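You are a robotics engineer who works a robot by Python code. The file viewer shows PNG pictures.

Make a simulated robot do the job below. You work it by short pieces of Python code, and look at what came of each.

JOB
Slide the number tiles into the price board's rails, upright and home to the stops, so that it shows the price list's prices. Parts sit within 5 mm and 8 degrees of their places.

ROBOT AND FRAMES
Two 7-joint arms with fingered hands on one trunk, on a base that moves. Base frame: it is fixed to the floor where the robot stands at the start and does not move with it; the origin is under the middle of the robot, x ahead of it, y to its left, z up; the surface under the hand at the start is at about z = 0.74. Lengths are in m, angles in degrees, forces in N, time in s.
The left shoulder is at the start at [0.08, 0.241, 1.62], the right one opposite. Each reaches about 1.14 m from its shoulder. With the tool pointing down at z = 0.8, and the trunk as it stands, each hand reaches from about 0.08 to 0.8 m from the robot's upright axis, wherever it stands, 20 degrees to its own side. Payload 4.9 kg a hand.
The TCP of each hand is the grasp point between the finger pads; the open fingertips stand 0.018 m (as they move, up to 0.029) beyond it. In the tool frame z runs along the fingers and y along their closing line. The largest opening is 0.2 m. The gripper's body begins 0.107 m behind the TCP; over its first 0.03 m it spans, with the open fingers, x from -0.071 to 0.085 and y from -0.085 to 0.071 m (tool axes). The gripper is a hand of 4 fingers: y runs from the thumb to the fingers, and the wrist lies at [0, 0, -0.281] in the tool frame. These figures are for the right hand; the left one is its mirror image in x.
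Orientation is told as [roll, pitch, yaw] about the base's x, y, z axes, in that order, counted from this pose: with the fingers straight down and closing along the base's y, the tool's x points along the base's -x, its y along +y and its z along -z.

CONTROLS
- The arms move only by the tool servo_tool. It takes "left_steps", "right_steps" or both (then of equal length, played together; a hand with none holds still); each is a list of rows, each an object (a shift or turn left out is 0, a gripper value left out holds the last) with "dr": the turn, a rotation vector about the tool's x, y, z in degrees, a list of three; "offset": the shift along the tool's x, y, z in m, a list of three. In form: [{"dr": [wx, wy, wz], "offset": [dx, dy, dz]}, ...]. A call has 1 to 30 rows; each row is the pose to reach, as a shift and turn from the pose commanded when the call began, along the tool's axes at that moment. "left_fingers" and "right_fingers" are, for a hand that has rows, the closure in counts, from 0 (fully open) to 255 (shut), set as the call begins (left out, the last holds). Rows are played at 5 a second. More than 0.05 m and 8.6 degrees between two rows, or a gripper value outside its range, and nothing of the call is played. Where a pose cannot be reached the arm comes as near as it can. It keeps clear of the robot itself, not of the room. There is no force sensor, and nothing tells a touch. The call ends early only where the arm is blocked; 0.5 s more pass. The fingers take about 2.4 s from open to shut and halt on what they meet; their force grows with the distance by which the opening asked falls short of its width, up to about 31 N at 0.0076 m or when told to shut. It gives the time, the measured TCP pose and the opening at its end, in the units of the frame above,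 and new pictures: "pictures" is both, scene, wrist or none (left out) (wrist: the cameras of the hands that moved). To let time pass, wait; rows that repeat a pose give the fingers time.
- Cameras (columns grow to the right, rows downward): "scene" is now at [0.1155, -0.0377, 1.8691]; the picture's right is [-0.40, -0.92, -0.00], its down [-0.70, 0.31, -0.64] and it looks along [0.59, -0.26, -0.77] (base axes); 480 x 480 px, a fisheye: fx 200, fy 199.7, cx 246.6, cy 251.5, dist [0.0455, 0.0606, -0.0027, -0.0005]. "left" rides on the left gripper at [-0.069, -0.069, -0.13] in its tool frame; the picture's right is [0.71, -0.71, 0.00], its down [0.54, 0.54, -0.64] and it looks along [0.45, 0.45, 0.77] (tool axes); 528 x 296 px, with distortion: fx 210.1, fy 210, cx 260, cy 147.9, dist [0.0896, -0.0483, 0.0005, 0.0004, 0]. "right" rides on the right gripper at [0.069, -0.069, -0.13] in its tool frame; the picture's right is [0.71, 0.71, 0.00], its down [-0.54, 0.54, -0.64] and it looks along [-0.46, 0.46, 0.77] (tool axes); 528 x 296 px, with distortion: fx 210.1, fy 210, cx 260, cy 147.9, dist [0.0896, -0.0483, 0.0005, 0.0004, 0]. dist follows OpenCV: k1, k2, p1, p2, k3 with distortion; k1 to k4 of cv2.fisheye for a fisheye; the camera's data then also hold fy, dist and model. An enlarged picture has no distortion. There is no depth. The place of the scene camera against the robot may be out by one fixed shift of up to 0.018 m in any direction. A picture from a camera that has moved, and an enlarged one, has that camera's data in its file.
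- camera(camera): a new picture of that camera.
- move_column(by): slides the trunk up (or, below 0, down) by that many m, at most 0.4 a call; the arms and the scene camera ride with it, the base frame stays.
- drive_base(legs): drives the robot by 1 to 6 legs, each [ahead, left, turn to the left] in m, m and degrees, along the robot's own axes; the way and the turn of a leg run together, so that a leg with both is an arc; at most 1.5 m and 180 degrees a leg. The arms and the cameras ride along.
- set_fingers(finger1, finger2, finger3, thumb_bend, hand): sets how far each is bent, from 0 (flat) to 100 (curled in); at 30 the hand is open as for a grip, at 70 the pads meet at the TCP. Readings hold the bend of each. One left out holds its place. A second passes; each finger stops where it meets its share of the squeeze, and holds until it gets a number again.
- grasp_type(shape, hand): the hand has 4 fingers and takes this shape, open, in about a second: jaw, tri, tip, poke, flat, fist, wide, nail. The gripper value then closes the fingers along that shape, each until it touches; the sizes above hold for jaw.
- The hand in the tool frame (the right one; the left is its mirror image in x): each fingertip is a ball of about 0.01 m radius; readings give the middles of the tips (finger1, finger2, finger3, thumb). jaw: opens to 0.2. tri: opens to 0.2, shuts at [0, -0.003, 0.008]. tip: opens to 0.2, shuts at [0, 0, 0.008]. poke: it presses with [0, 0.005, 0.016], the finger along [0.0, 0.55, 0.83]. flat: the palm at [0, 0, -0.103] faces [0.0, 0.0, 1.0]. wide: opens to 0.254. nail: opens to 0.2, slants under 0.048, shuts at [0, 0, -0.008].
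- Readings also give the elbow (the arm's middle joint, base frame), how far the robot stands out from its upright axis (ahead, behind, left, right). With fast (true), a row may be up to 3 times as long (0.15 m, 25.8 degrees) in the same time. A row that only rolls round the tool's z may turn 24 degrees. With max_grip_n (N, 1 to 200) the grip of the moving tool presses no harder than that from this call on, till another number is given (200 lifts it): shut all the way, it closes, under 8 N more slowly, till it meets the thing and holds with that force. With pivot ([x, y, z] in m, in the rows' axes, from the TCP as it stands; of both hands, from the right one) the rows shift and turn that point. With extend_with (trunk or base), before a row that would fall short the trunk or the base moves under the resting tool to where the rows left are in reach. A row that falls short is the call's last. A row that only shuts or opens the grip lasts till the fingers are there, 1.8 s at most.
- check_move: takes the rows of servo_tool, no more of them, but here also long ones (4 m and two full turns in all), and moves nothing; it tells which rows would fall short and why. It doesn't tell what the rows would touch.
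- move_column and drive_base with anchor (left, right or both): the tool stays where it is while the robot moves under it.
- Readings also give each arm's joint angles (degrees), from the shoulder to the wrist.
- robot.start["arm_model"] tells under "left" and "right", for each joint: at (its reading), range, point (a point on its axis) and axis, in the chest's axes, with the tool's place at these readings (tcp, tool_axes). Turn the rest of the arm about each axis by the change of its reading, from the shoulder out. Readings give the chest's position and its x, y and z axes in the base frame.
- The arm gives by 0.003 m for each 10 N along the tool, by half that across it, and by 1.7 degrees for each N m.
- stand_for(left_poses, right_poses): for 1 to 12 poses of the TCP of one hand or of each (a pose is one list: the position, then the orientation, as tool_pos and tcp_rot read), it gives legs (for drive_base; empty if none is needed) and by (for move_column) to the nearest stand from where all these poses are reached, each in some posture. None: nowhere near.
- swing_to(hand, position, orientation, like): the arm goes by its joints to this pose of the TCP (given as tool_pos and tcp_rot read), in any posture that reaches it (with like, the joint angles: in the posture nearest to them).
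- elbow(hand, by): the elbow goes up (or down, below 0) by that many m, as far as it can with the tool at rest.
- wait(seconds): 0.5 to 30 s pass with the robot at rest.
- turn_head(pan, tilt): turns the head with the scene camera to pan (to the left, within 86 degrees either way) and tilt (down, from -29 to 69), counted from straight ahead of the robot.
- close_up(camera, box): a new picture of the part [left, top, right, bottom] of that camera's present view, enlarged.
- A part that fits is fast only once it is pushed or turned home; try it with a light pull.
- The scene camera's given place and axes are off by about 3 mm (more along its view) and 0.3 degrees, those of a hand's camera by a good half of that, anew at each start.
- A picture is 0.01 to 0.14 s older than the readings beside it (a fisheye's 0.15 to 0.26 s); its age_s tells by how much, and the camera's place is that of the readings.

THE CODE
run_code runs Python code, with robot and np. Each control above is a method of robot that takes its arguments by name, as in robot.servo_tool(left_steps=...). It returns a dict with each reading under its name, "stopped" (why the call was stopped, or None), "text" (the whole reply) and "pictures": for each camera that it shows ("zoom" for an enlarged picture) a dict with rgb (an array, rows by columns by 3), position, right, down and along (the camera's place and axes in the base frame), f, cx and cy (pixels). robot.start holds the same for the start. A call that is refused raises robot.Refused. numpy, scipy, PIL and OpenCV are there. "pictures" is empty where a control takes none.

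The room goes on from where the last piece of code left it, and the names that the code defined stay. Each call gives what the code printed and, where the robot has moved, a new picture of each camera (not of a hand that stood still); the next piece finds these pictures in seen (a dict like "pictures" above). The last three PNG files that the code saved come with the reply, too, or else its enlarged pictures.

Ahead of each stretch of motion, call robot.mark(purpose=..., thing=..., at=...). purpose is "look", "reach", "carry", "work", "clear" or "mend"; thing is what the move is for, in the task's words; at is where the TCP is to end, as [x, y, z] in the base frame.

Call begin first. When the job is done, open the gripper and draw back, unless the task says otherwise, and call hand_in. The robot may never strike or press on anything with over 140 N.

Request:
begin()

```text
The code runs in /workdir/runs/start0.
time: 0.0
left_tool_pos: [0.4975, 0.0057, 1.0215]
left_tcp_rot: [0.2, 0.1, 0.1]
left_gripper_width: 0.2
left_shape: jaw
left_bend: [30.0, 30.0, 30.0, 30.0]
left_fingertips: [[-0.1103, 0.0001, 0.0085], [0.0001, 0.1104, 0.0085], [0.1102, 0.0006, 0.0088], [-0.0005, -0.1095, 0.0082]]
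left_joint angles: [-25.8, 5.1, -3.8, 108.4, 0.3, -113.5, 119.7]
left_elbow: [0.152, 0.2037, 1.1789]
right_tool_pos: [0.3962, -0.4338, 1.015]
right_tcp_rot: [0.0, 0.0, 0.0]
right_gripper_width: 0.2
right_shape: jaw
right_bend: [30.0, 30.0, 30.0, 30.0]
right_fingertips: [[0.1086, 0.0, 0.0086], [0.0001, 0.1088, 0.0075], [-0.1089, -0.0003, 0.0081], [-0.0001, -0.1104, 0.0085]]
right_joint angles: [7.8, -9.6, 21.0, 122.2, 3.7, -113.1, -117.1]
right_elbow: [0.0407, -0.2527, 1.1731]
trunk travel left (down, up): [-0.638, 0.202]
robot x, y, heading: [0.0017, -0.0017, -0.1]
stands out: [0.618, 0.3, 0.344, 0.555]
chest position: [0.0032, -0.0021, 1.62]
chest axes: [[1.0, 0.0, -0.0023], [0.0, 1.0, 0.0011], [0.0023, -0.0011, 1.0]]
head pan, tilt: [-23.7, 49.9]
at 0 s; pictures: scene, right, left
```

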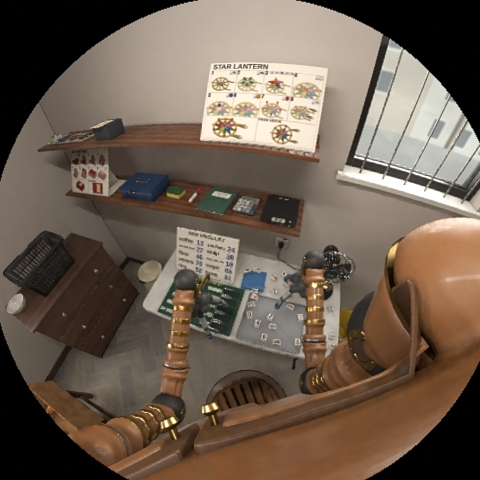

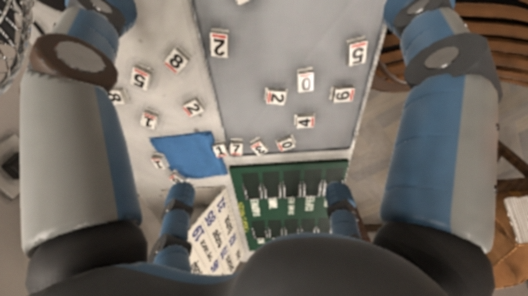

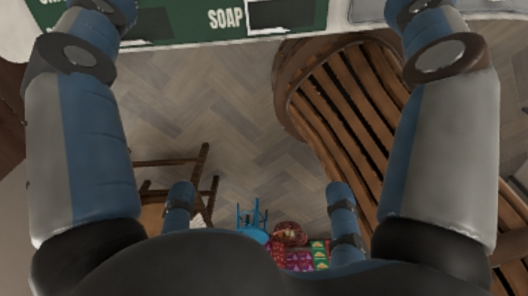

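```python
from PIL import Image
print(robot.start.keys())
for k,v in robot.start['pictures'].items():
    print(k, {a:(b if a!='rgb' else b.shape) for a,b in v.items()})
print(robot.start['arm_model'])
r=robot.close_up(camera='scene', box=[140,210,350,380])
z=r['pictures']['zoom']; print({a:(b if a!='rgb' else b.shape) for a,b in z.items()})
r=robot.close_up(camera='scene', box=[165,220,250,305])
r=robot.close_up(camera='scene', box=[155,260,245,350])
```

```text
dict_keys(['stopped', 'text', 'time', 'left_tool_pos', 'left_tcp_rot', 'left_gripper_width', 'left_shape', 'left_bend', 'left_fingertips', 'left_joint angles', 'left_elbow', 'right_tool_pos', 'right_tcp_rot', 'right_gripper_width', 'right_shape', 'right_bend', 'right_fingertips', 'right_joint angles', 'right_elbow', 'trunk travel left (down, up)', 'robot x, y, heading', 'stands out', 'chest position', 'chest axes', 'head pan, tilt', 'pictures', 'arm_model'])
scene {'position': array([ 0.1155, -0.0377,  1.8691]), 'right': array([-4.026e-01, -9.154e-01, -1.000e-04]), 'down': array([-0.7013,  0.3085, -0.6427]), 'along': array([ 0.5883, -0.2587, -0.7661]), 'f': 200.0, 'cx': 246.6, 'cy': 251.5, 'fy': 199.7, 'dist': array([ 0.0455,  0.0606, -0.0027, -0.0005]), 'model': 'fisheye', 'age_s': 0.209, 'rgb': (480, 480, 3)}
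right {'position': array([ 0.327 , -0.5038,  1.1433]), 'right': array([-0.7084,  0.7058,  0.0018]), 'down': array([0.5411, 0.5415, 0.6435]), 'along': array([ 0.4532,  0.4568, -0.7654]), 'f': 210.1, 'cx': 260.0, 'cy': 147.9, 'fy': 210.0, 'dist': array([ 0.0896, -0.0483,  0.0005,  0.0004,  0.    ]), 'model': 'radial', 'age_s': 0.043, 'rgb': (296, 528, 3)}
left {'position': array([ 0.5661, -0.0615,  1.1528]), 'right': array([-0.7068, -0.7074, -0.0015]), 'down': array([-0.5415,  0.5397,  0.6447]), 'along': array([-0.4552,  0.4565, -0.7645]), 'f': 210.1, 'cx': 260.0, 'cy': 147.9, 'fy': 210.0, 'dist': array([ 0.0896, -0.0483,  0.0005,  0.0004,  0.    ]), 'model': 'radial', 'age_s': 0.05, 'rgb': (296, 528, 3)}
{'left': {'at': [-25.83, 5.08, -3.78, 108.45, 0.33, -113.46, 119.73], 'range': [[-107.0, 107.0], [-66.0, 124.0], [-147.0, 147.0], [2.0, 147.0], [-164.0, 164.0], [-115.0, 115.0], [-172.0, 172.0]], 'point': [[0.0761, 0.2428, 0.1104], [0.0763, 0.2427, 0.0001], [0.0873, 0.2374, -0.1335], [0.1488, 0.2046, -0.4415], [0.2684, 0.1365, -0.4264], [0.4917, 0.009, -0.3138], [0.4919, 0.0089, -0.3838]], 'axis': [[-0.0023, 0.0011, 1.0], [-0.4357, -0.9001, 0.0], [-0.082, 0.0397, 0.9958], [-0.4938, -0.8696, -0.006], [-0.7953, 0.4544, -0.4014], [-0.4958, -0.8684, -0.0008], [-0.0035, 0.0011, 1.0]], 'slides': [False, False, False, False, False, False, False], 'tcp': [0.4927, 0.0087, -0.5945], 'tool_axes': [[-1.0, 0.0, -0.0035], [0.0, 1.0, -0.0011], [0.0035, -0.0011, -1.0]]}, 'right': {'at': [7.77, -9.6, 21.02, 122.17, 3.74, -113.08, -117.06], 'range': [[-107.0, 107.0], [-66.0, 124.0], [-147.0, 147.0], [2.0, 147.0], [-164.0, 164.0], [-115.0, 115.0], [-172.0, 172.0]], 'point': [[0.0761, -0.2391, 0.1109], [0.0763, -0.2392, 0.0006], [0.0544, -0.2363, -0.1318], [0.0392, -0.2495, -0.4469], [0.1606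, -0.3145, -0.4326], [0.3902, -0.4317, -0.3216], [0.3904, -0.4318, -0.3916]], 'axis': [[0.0023, -0.0011, -1.0], [-0.1352, -0.9908, 0.0008], [-0.1629, 0.0215, -0.9864], [-0.4767, -0.877, 0.0597], [0.818, -0.4177, 0.3955], [-0.4547, -0.8907, -0.0003], [0.0035, -0.0014, -1.0]], 'slides': [False, False, False, False, False, False, False], 'tcp': [0.3912, -0.4321, -0.6023], 'tool_axes': [[-1.0, -0.0003, -0.0035], [-0.0003, 1.0, -0.0014], [0.0035, -0.0014, -1.0]]}}
{'position': array([ 0.1155, -0.0377,  1.8691]), 'right': array([-4.026e-01, -9.154e-01, -1.000e-04]), 'down': array([-0.7013,  0.3085, -0.6427]), 'along': array([ 0.5883, -0.2587, -0.7661]), 'f': 376.3, 'cx': 244.1, 'cy': 135.3, 'age_s': 0.209, 'rgb': (480, 480, 3)}
at 0 s; pictures: 002_zoom.png, 003_zoom.png, 004_zoom.png
```

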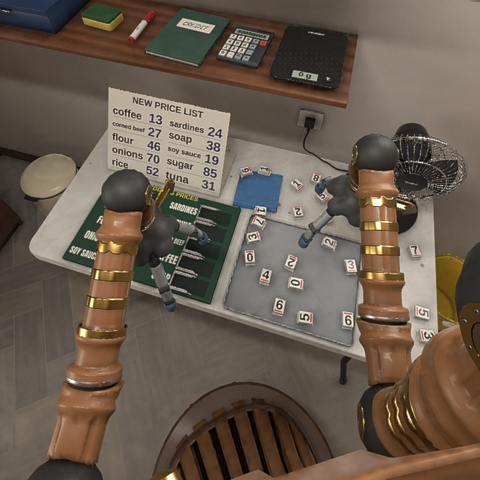

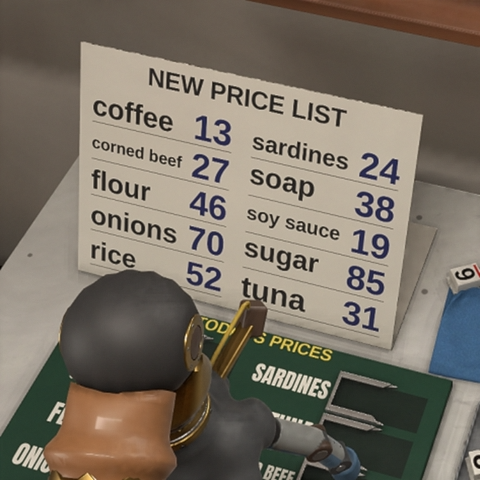

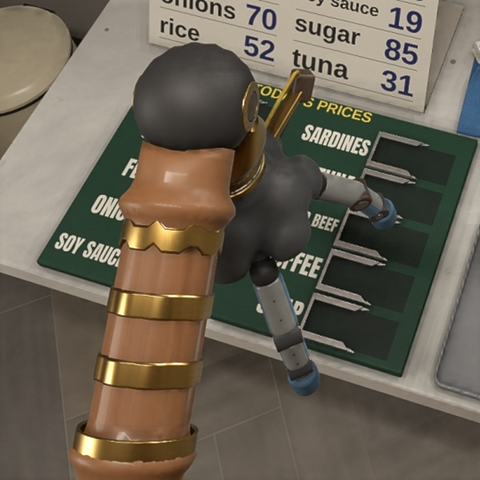

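```python
r=robot.close_up(camera='scene', box=[235,255,315,335])
r=robot.close_up(camera='scene', box=[235,290,315,370])
r=robot.close_up(camera='right', box=[210,140,370,260])
z=r['pictures']['zoom']; print({a:(b if a!='rgb' else b.shape) for a,b in z.items()})
```

```text
{'position': array([ 0.327 , -0.5038,  1.1433]), 'right': array([-0.7084,  0.7058,  0.0018]), 'down': array([0.5411, 0.5415, 0.6435]), 'along': array([ 0.4532,  0.4568, -0.7654]), 'f': 529.4, 'cx': 190.7, 'cy': 19.9, 'age_s': 0.043, 'rgb': (296, 528, 3)}
at 0 s; pictures: 005_zoom.png, 006_zoom.png, 007_zoom.png
```

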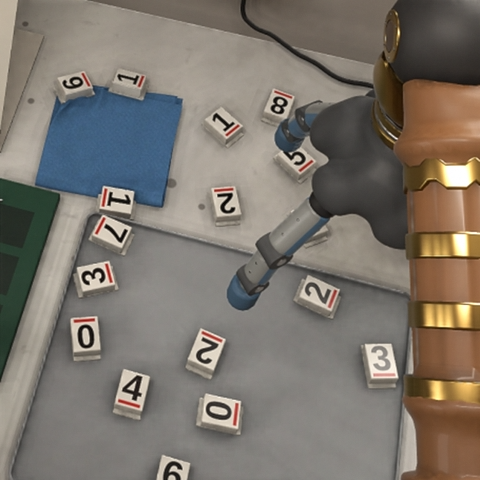

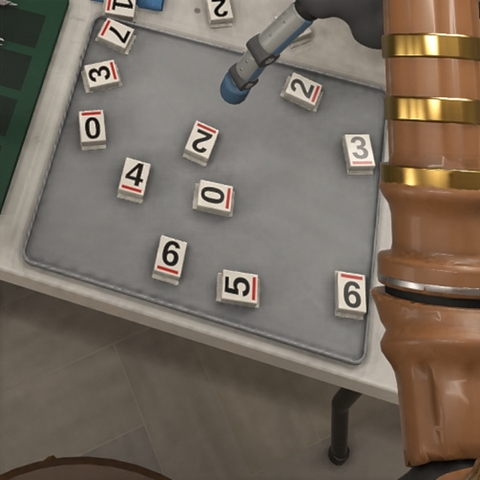

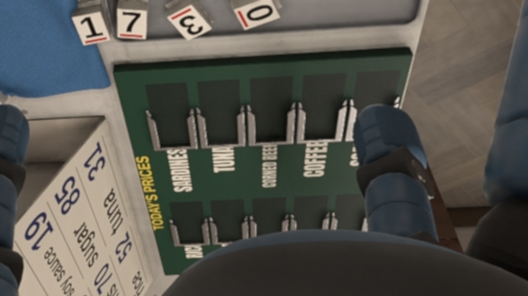

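```python
r=robot.close_up(camera='left', box=[120,0,380,100])
r=robot.close_up(camera='right', box=[190,0,390,170])
r=robot.close_up(camera='right', box=[90,20,260,200])
```

```text
at 0 s; pictures: 008_zoom.png, 009_zoom.png, 010_zoom.png
```

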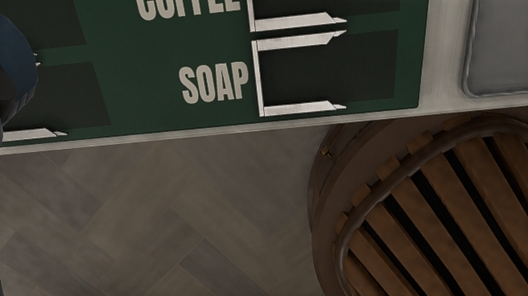

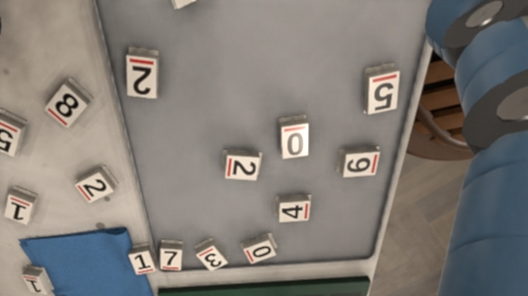

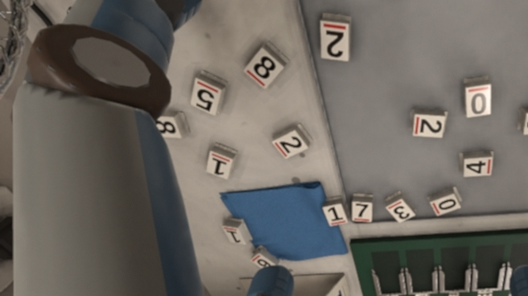

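```python
r=robot.close_up(camera='right', box=[285,55,373,105])
r=robot.close_up(camera='right', box=[185,20,273,70])
r=robot.close_up(camera='left', box=[230,0,318,50])
```

```text
at 0 s; pictures: 011_zoom.png, 012_zoom.png, 013_zoom.png
```

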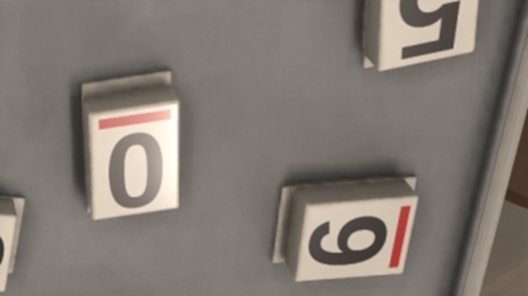

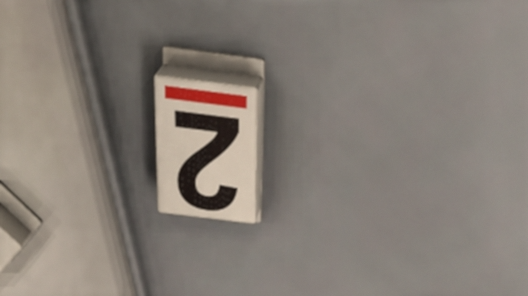

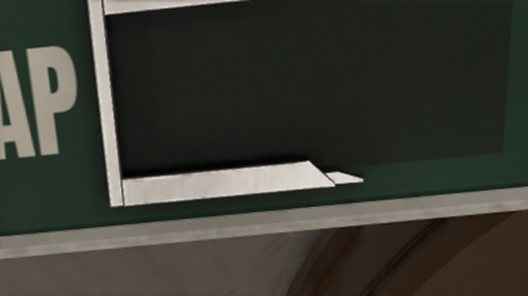

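```python
r=robot.close_up(camera='scene', box=[285,280,365,360])
r=robot.close_up(camera='scene', box=[200,290,240,330])
r=robot.close_up(camera='right', box=[235,165,323,215])
```

```text
at 0 s; pictures: 014_zoom.png, 015_zoom.png, 016_zoom.png
```

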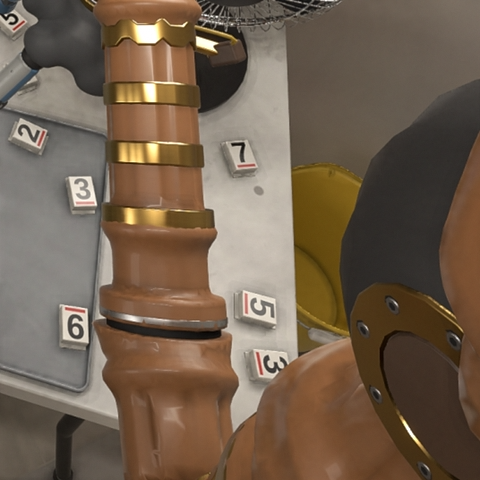

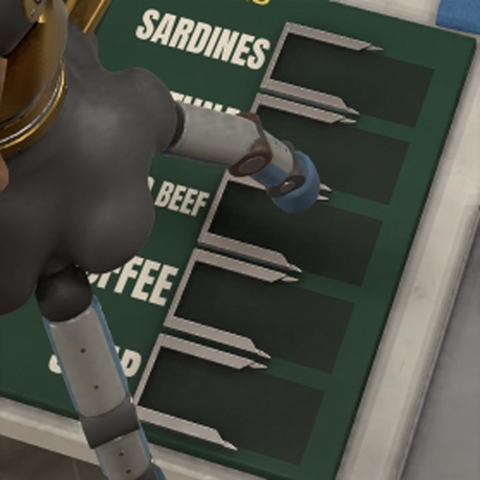

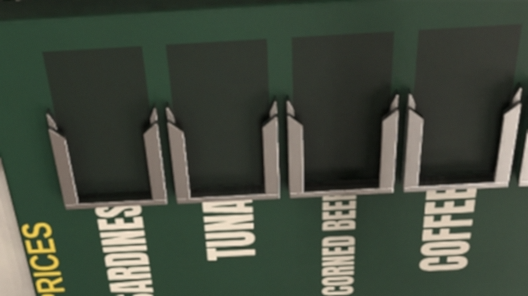

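```python
import cv2, os
from scipy.spatial.transform import Rotation as Rot
def camR(p):
    M=np.array([p['right'],p['down'],p['along']],float)
    U,S,Vt=np.linalg.svd(M); return U@Vt
def proj(p,P):
    P=np.asarray(P,float); sh=P.shape[:-1]
    X=(P.reshape(-1,3)-p['position'])@camR(p).T
    m=p.get('model'); fx=p['f']; fy=p.get('fy',fx)
    if m=='fisheye':
        r=np.hypot(X[:,0],X[:,1]); th=np.arctan2(r,X[:,2]); k=p['dist']
        td=th*(1+k[0]*th**2+k[1]*th**4+k[2]*th**6+k[3]*th**8)
        s=td/np.maximum(r,1e-12); x=X[:,0]*s; y=X[:,1]*s
    else:
        zz=np.maximum(X[:,2],1e-6); x=X[:,0]/zz; y=X[:,1]/zz
        if m=='radial':
            k=p['dist']; r2=np.minimum(x*x+y*y,2.6); g=1+k[0]*r2+k[1]*r2**2+k[4]*r2**3
            x,y=x*g+2*k[2]*x*y+k[3]*(r2+2*x*x), y*g+k[2]*(r2+2*y*y)+2*k[3]*x*y
    return np.stack([fx*x+p['cx'],fy*y+p['cy']],-1).reshape(sh+(2,))
def ray(p,uv):
    uv=np.asarray(uv,float).reshape(-1,1,2)
    K=np.array([[p['f'],0,p['cx']],[0,p.get('fy',p['f']),p['cy']],[0,0,1]])
    m=p.get('model')
    if m=='fisheye': n=cv2.fisheye.undistortPoints(uv,K,np.array(p['dist']))
    elif m=='radial': n=cv2.undistortPoints(uv,K,np.array(p['dist']))
    else: n=cv2.undistortPoints(uv,K,None)
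    n=n.reshape(-1,2); d=np.c_[n,np.ones(len(n))]@camR(p)
    return d/np.linalg.norm(d,axis=1,keepdims=True)
def onz(p,uv,z):
    d=ray(p,uv); t=(z-p['position'][2])/d[:,2]
    return p['position']+d*t[:,None]
def tri(obs):
    A=np.zeros((3,3)); b=np.zeros(3)
    for p,uv in obs:
        d=ray(p,uv)[0]; M=np.eye(3)-np.outer(d,d); A+=M; b+=M@p['position']
    X=np.linalg.solve(A,b)
    return X,[np.round(proj(p,X)-uv,1) for p,uv in obs]
def grid(x0,x1,y0,y1,z,res):
    xs=np.arange(x1,x0,-res); ys=np.arange(y1,y0,-res)
    X,Y=np.meshgrid(xs,ys,indexing='ij'); return np.stack([X,Y,np.full_like(X,z)],-1)
def ortho(pics,x0,x1,y0,y1,z,res):
    G=grid(x0,x1,y0,y1,z,res); out=np.zeros(G.shape[:2]+(3,),np.uint8); best=np.full(G.shape[:2],-1.0)
    for p in pics:
        uv=proj(p,G).astype(np.float32); h,w=p['rgb'].shape[:2]
        m=np.minimum(np.minimum(uv[...,0],w-1-uv[...,0]),np.minimum(uv[...,1],h-1-uv[...,1]))
        im=cv2.remap(p['rgb'],uv[...,0],uv[...,1],cv2.INTER_CUBIC)
        k=(m>best)&(m>=0); out[k]=im[k]; best[k]=m[k]
    return out
def gridlines(im,x1,y1,res,step=0.05):
    im=im.copy(); h,w=im.shape[:2]
    for x in np.arange(np.floor(x1/step)*step,x1-h*res,-step):
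        r=int(round((x1-x)/res)); cv2.line(im,(0,r),(12,r),(255,255,0),1); cv2.putText(im,'%.3f'%x,(14,r+4),0,0.4,(255,255,0),1)
    for y in np.arange(np.floor(y1/step)*step,y1-w*res,-step):
        c=int(round((y1-y)/res)); cv2.line(im,(c,0),(c,12),(255,255,0),1); cv2.putText(im,'%.3f'%y,(c-20,24),0,0.4,(255,255,0),1)
    return im
def save(im,name): Image.fromarray(im).save(name)
def zooms(cam,box,w,h,ov=0.85):
    out=[]
    nx=max(1,int(np.ceil((box[2]-box[0]-w)/(w*ov)))+1); ny=max(1,int(np.ceil((box[3]-box[1]-h)/(h*ov)))+1)
    for u in np.linspace(box[0],max(box[0],box[2]-w),nx):
        for v in np.linspace(box[1],max(box[1],box[3]-h),ny):
            out.append(robot.close_up(camera=cam,box=[int(u),int(v),int(u+w),int(v+h)])['pictures']['zoom'])
    return out
import time
t=time.time()
S0=zooms('scene',[140,240,345,370],60,60)
R0=zooms('right',[90,0,400,260],106,60)
L0=zooms('left',[30,0,420,60],106,60)
print(time.time()-t,len(S0),len(R0),len(L0), [round(p['f']) for p in S0])
save(gridlines(ortho(S0,0.25,0.85,-0.8,0.35,0.755,0.0008),0.85,0.35,0.0008),'a.png')
save(gridlines(ortho(R0,0.25,0.85,-0.8,0.35,0.755,0.0008),0.85,0.35,0.0008),'b.png')
save(gridlines(ortho(L0,0.25,0.85,-0.8,0.35,0.755,0.0008),0.85,0.35,0.0008),'c.png')
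```

```text
30.612297773361206 12 20 5 [1367, 1299, 1184, 1536, 1443, 1291, 1548, 1458, 1307, 1404, 1336, 1203]
at 0 s; pictures: a.png, b.png, c.png
```

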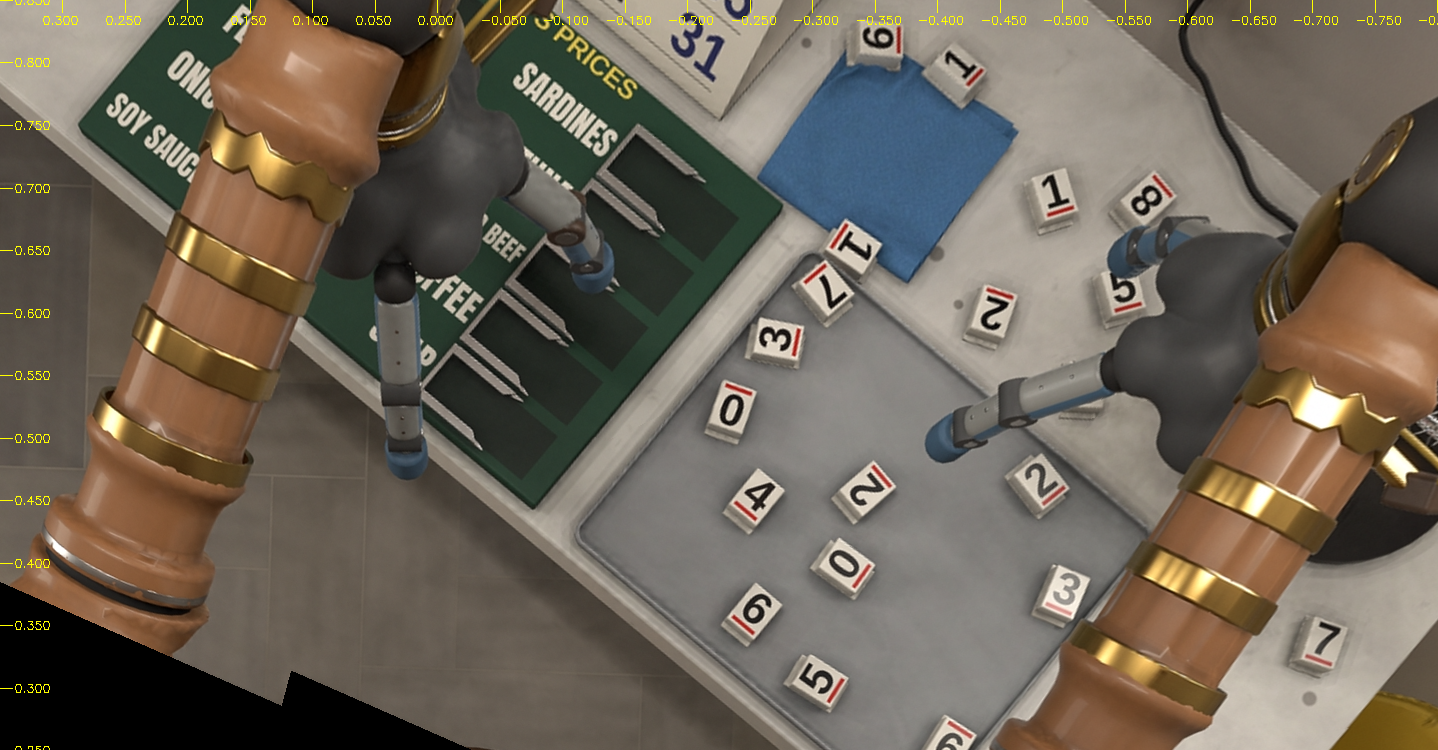

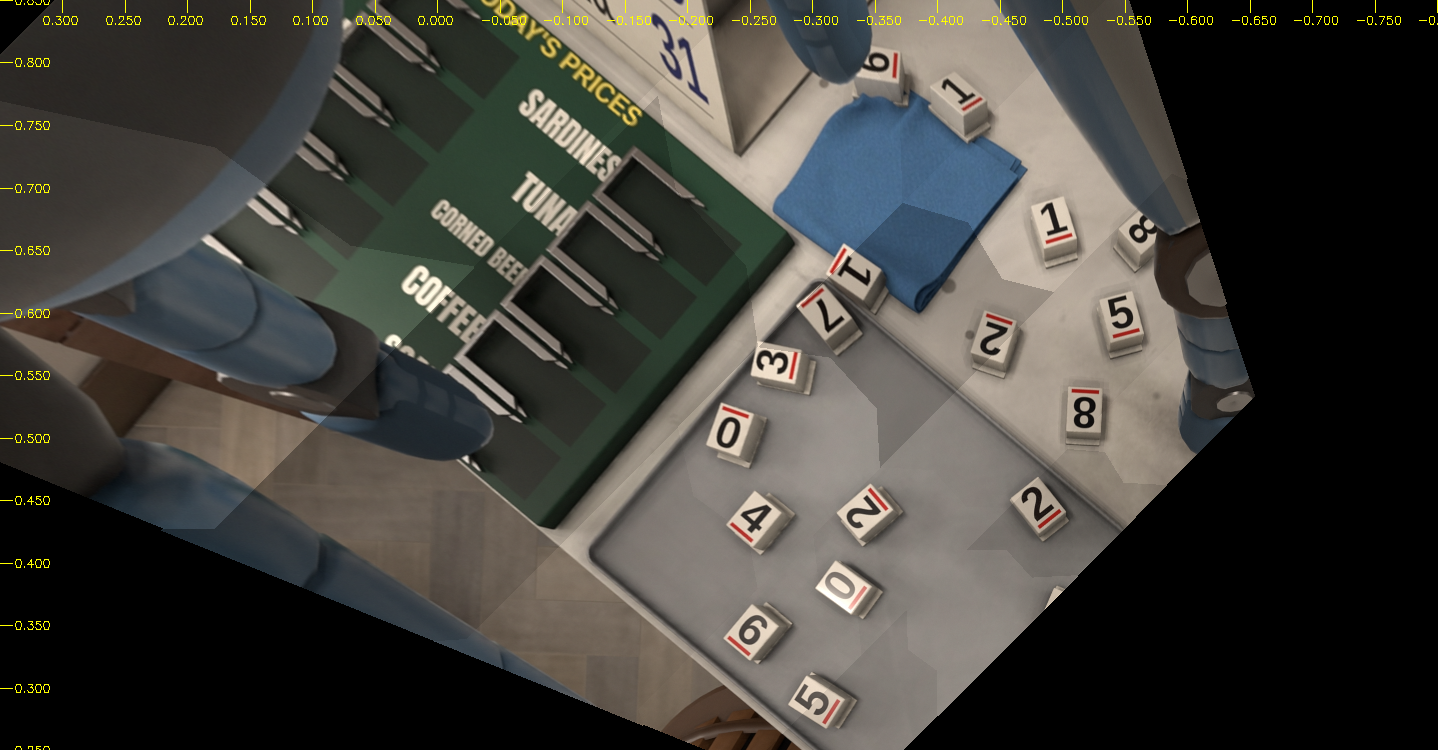

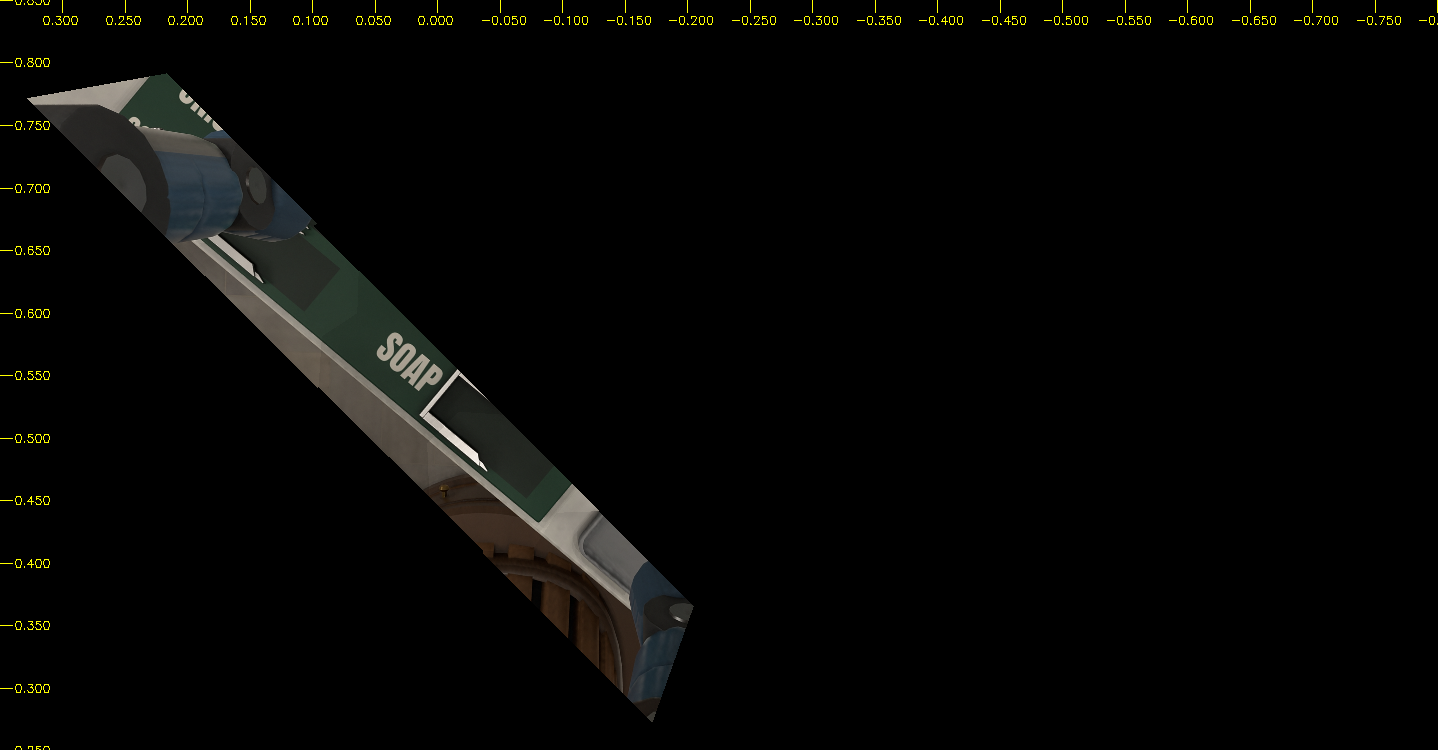

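```python
def zoom(cam,box,name=None,scale=2):
    p=robot.close_up(camera=cam,box=[int(b) for b in box])['pictures']['zoom']
    if name: save(cv2.resize(p['rgb'],None,fx=scale,fy=scale,interpolation=cv2.INTER_CUBIC),name)
    return p
Za=zoom('right',[235,125,315,170],'a.png',2.5)
Zb=zoom('right',[265,85,345,130],'b.png',2.5)
Zc=zoom('right',[240,170,320,215],'c.png',2.5)
for z in (Za,Zb,Zc): print(z['f'],z['cx'],z['cy'])
```

```text
1381.3 166.4 150.6
1389.4 -29.2 412.6
1393.5 132.9 -145.1
at 0 s; pictures: a.png, b.png, c.png
```

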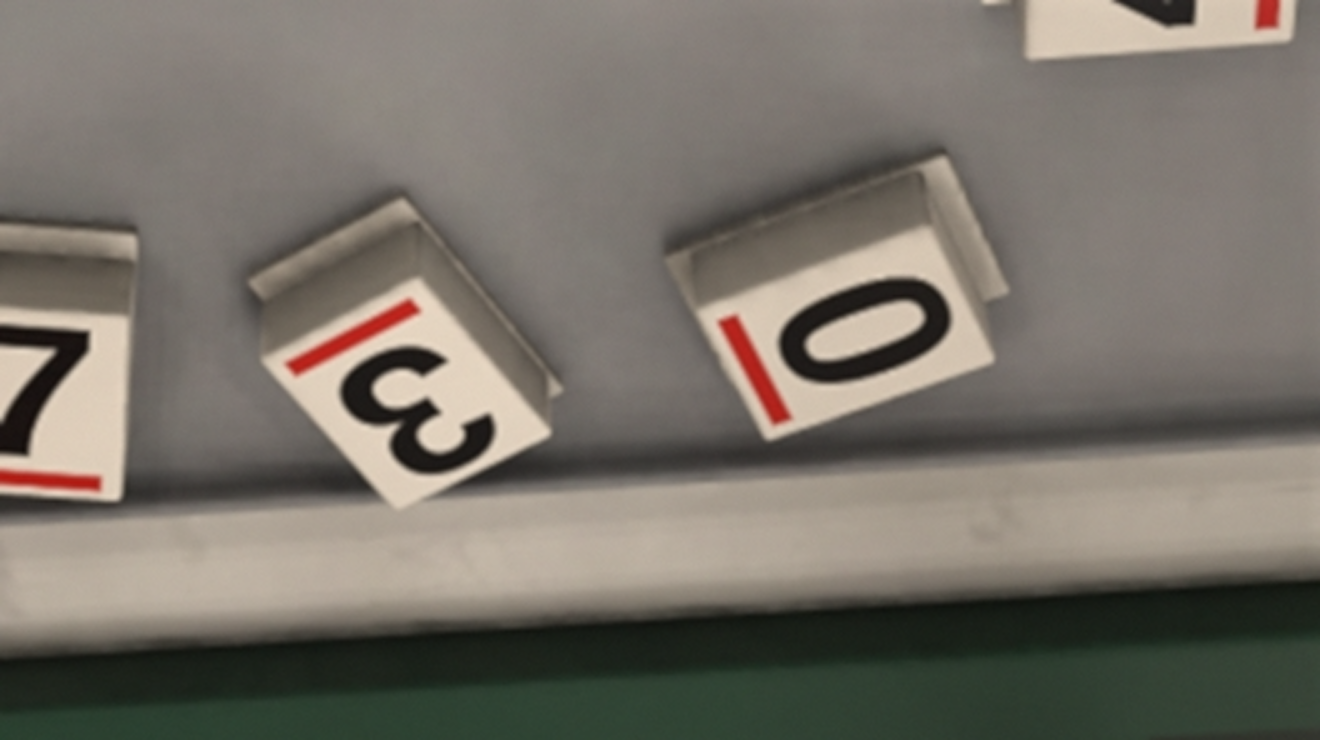

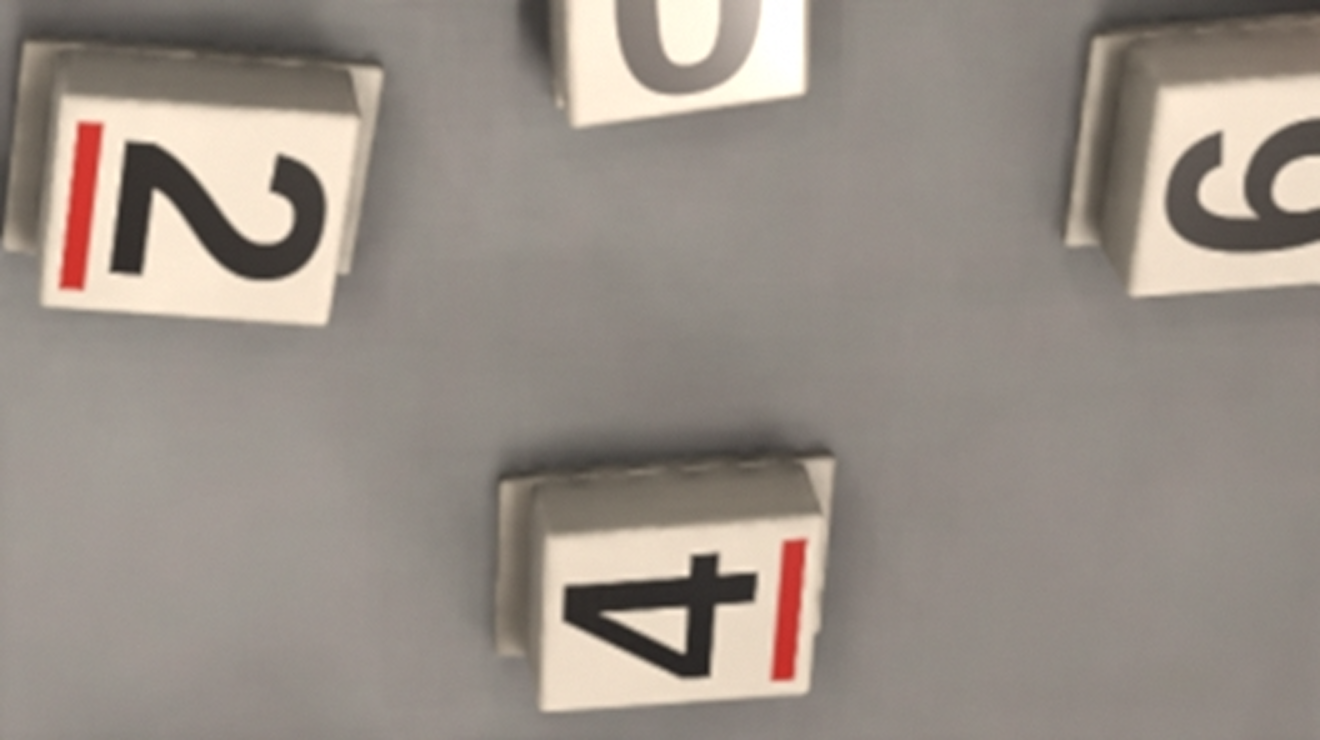

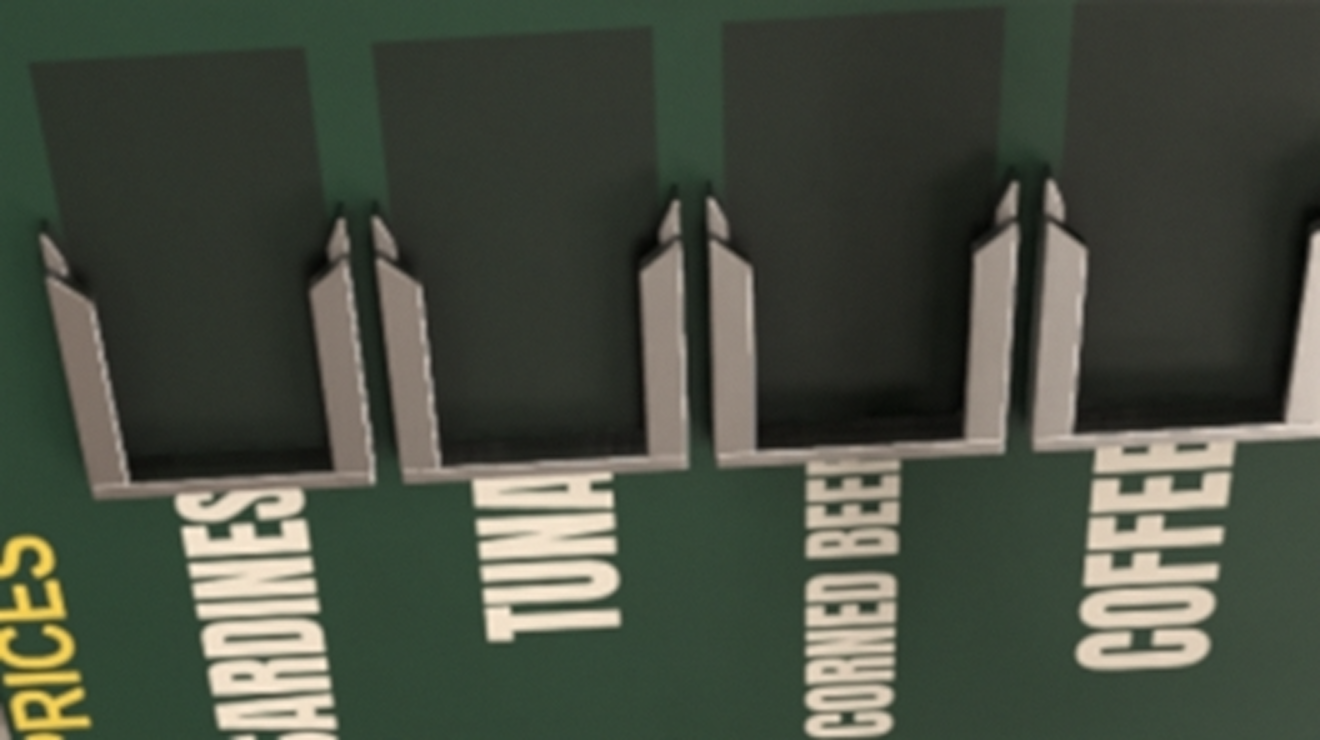

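```python
from scipy.optimize import least_squares
def px(pts,s=2.5): return (np.array(pts,float)+0.5)/s-0.5
zf=0.745
for p,top,fl,ju in [(Za,[(697,310),(928,224),(995,360),(770,441)],[(667,254),(946,154),(1008,292)],[(692,252),(921,172)]),
                 (Za,[(263,356),(419,278),(551,434),(400,510)],[(250,280),(402,198),(563,388)],[(264,303),(418,220)]),
                 (Zb,[(60,92),(360,114),(326,325),(41,305)],[(25,42),(382,67),(348,274)],[(60,55),(350,71)]),
                 (Zb,[(821,514),(546,535),(540,710),(807,692)],[(834,457),(500,480),(499,655)],[(805,462),(533,485)])]:
    F=onz(p,px(fl),zf); c=(F[0]+F[2])/2
    hs=np.arange(0.005,0.03,0.0002)
    e=[np.linalg.norm(onz(p,px(top),zf+h).mean(0)[:2]-c[:2]) for h in hs]; h=hs[np.argmin(e)]
    T=onz(p,px(top),zf+h)
    print('h',round(h,4),round(min(e),4),'flange',np.linalg.norm(np.diff(F,axis=0),axis=1).round(4),'top',np.linalg.norm(T-np.roll(T,1,0),axis=1).round(4),c.round(4))
Zl=zoom('left',[230,0,318,50],'a.png',2.5)
Zl2=zoom('left',[290,0,378,50],'b.png',2.5)
Zr=zoom('right',[305,155,385,200],'c.png',2.5)
```

```text
h 0.0144 0.0001 flange [0.043  0.0278] top [0.0276 0.0351 0.0276 0.0351] [ 0.5049 -0.2365  0.745 ]
h 0.0142 0.0 flange [0.027  0.0434] top [0.036  0.0267 0.0352 0.0269] [ 0.5578 -0.2728  0.745 ]
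h 0.0136 0.0 flange [0.0435 0.0278] top [0.0279 0.0357 0.0279 0.0354] [ 0.4404 -0.3429  0.745 ]
h 0.0136 0.0002 flange [0.0437 0.0278] top [0.0278 0.0352 0.0275 0.0355] [ 0.4341 -0.2552  0.745 ]
at 0 s; pictures: a.png, b.png, c.png
```

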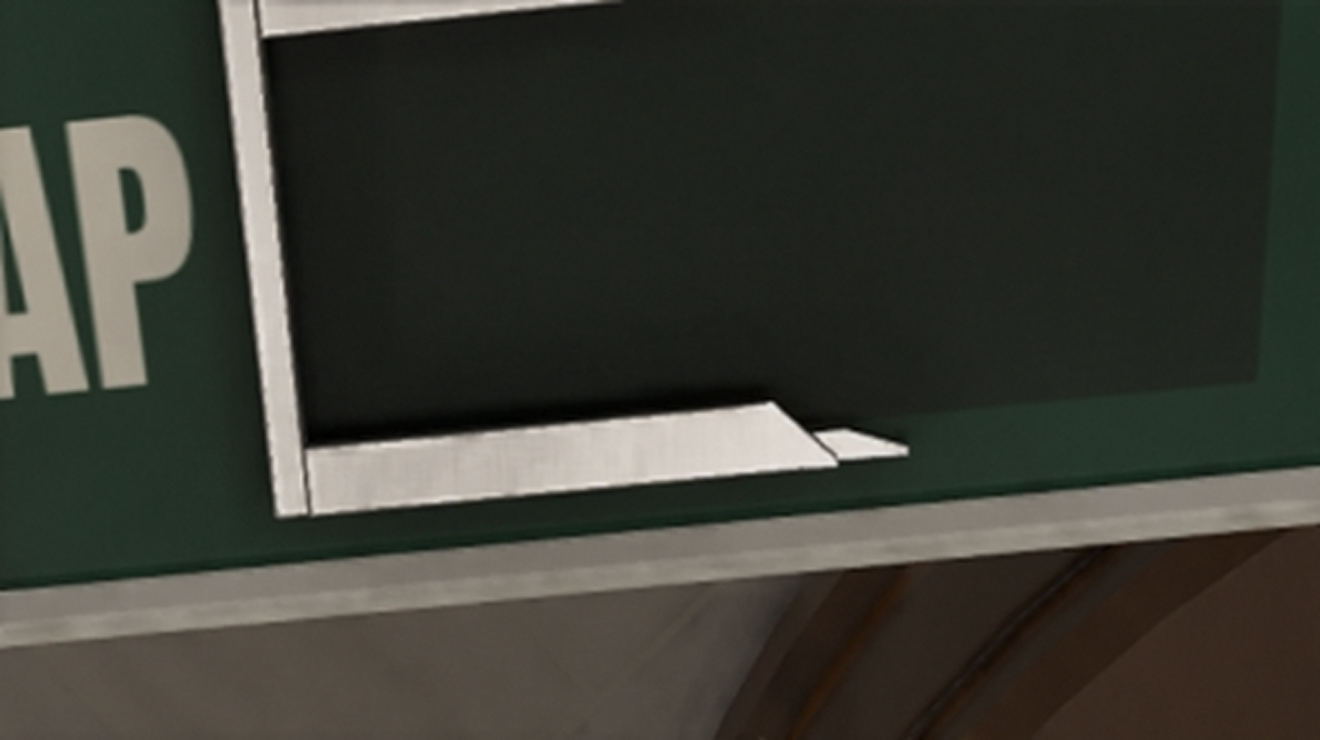

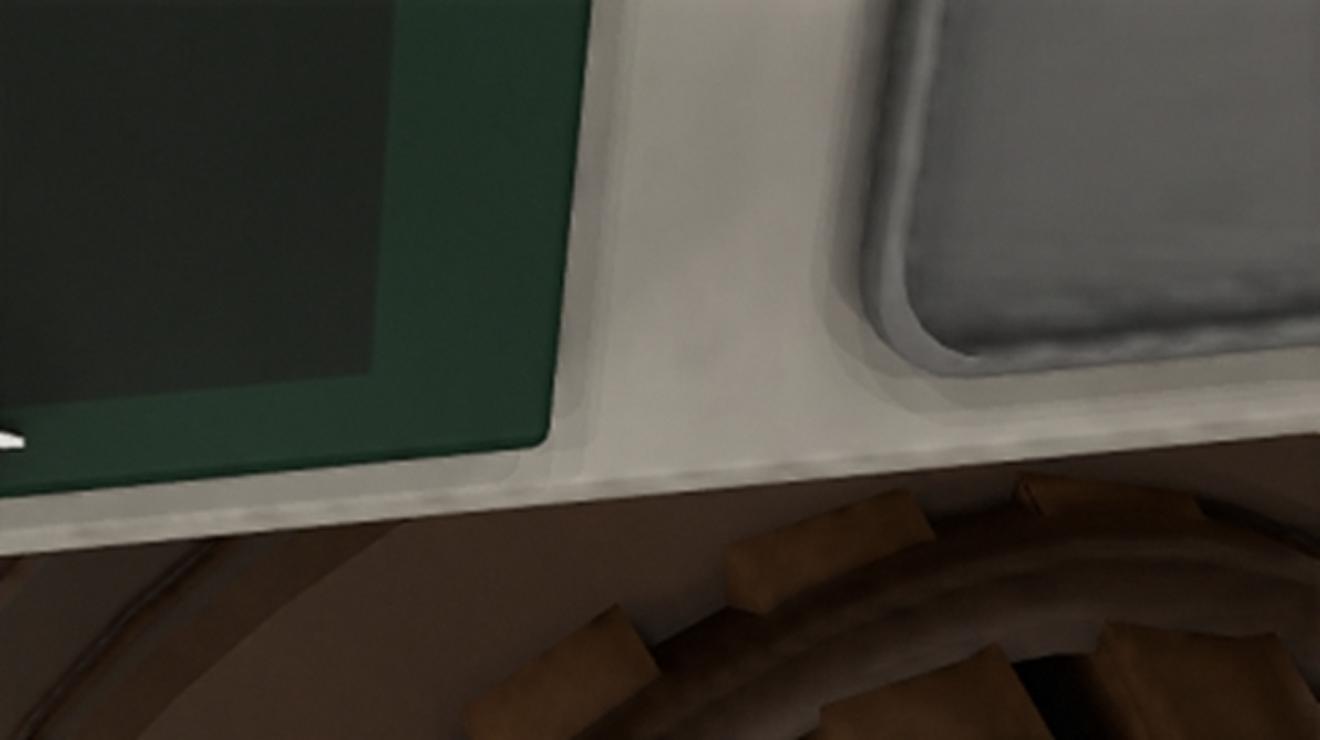

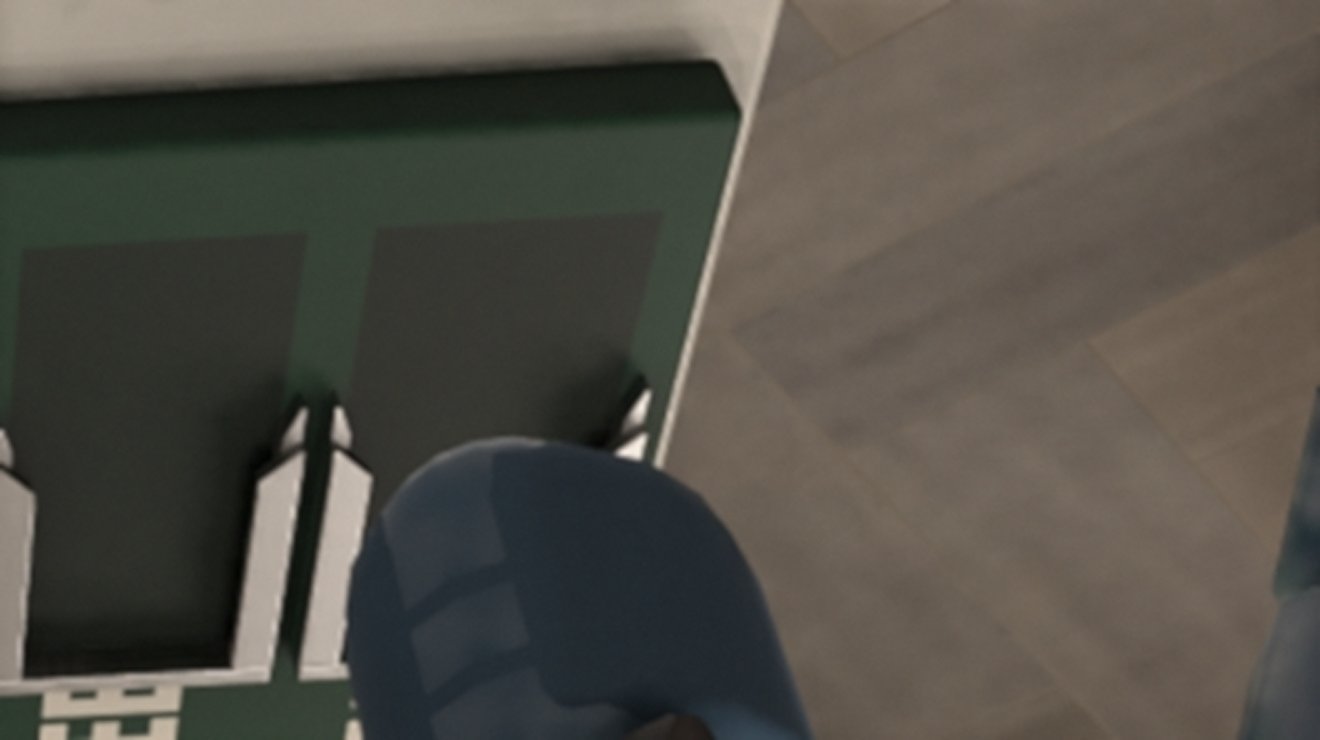

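```python
for n,a,b in [('lane corner',(Zl2,(372,373)),(Zr,(663,213))),('rail tip',(Zl,(909,455)),(Zr,(651,390))),('lip corner',(Zl,(838,465)),(Zr,(647,433))),('lip inner at stop',(Zl,(262,37)),(Zr,(341,663))),('board corner',(Zl2,(548,442)),(Zr,(742,112)))]:
    X,e=tri([(a[0],px(a[1])),(b[0],px(b[1]))]); print(n,X.round(4),e)
P=onz(Zl,px([(275,518),(311,514),(306,447),(772,402),(838,465),(262,37)]),0.762); 
print(P.round(4))
TH=np.radians(-39.5); U=np.array([np.cos(TH),np.sin(TH),0]); V=np.array([-np.sin(TH),np.cos(TH),0])
print(np.c_[P@U,P@V].round(4))
P=onz(Zl,px([(813,432),(848,429),(909,449),(909,456)]),0.76); print(np.c_[P@U,P@V].round(4))
P=onz(Zl,px([(1258,380),(900,414)]),0.756); print(np.c_[P@U,P@V].round(4))
save(cv2.resize(robot.start['pictures']['scene']['rgb'],None,fx=2.5,fy=2.5,interpolation=cv2.INTER_CUBIC),'a.png')
_=zoom('scene',[170,320,350,440],'b.png',2)
_=zoom('scene',[290,225,370,305],'c.png',2)
```

```text
lane corner [ 0.4506 -0.0704  0.7552] [array([0.7, 4. ]), array([-2.7,  0.1])]
rail tip [ 0.4728 -0.0388  0.7586] [array([0.9, 4.3]), array([-2.8,  0.1])]
lip corner [ 0.478  -0.0328  0.7609] [array([1. , 4.6]), array([-3. ,  0.1])]
lip inner at stop [ 0.549  -0.0167  0.761 ] [array([1.8, 6.3]), array([-3.2,  0.3])]
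board corner [ 0.4307 -0.0803  0.7541] [array([0.6, 4.2]), array([-3. ,  0.1])]
[[ 0.5192  0.0139  0.762 ]
 [ 0.5166  0.0108  0.762 ]
 [ 0.5216  0.0064  0.762 ]
 [ 0.489  -0.0324  0.762 ]
 [ 0.4793 -0.0334  0.762 ]
 [ 0.5503 -0.0175  0.762 ]]
[[0.3917 0.341 ]
 [0.3917 0.337 ]
 [0.3984 0.3367]
 [0.3979 0.2861]
 [0.3911 0.2791]
 [0.4358 0.3365]]
[[0.3942 0.2816]
 [0.3941 0.2778]
 [0.3915 0.2712]
 [0.3908 0.2712]]
[[0.3938 0.2328]
 [0.3942 0.2717]]
at 0 s; pictures: a.png, b.png, c.png
```

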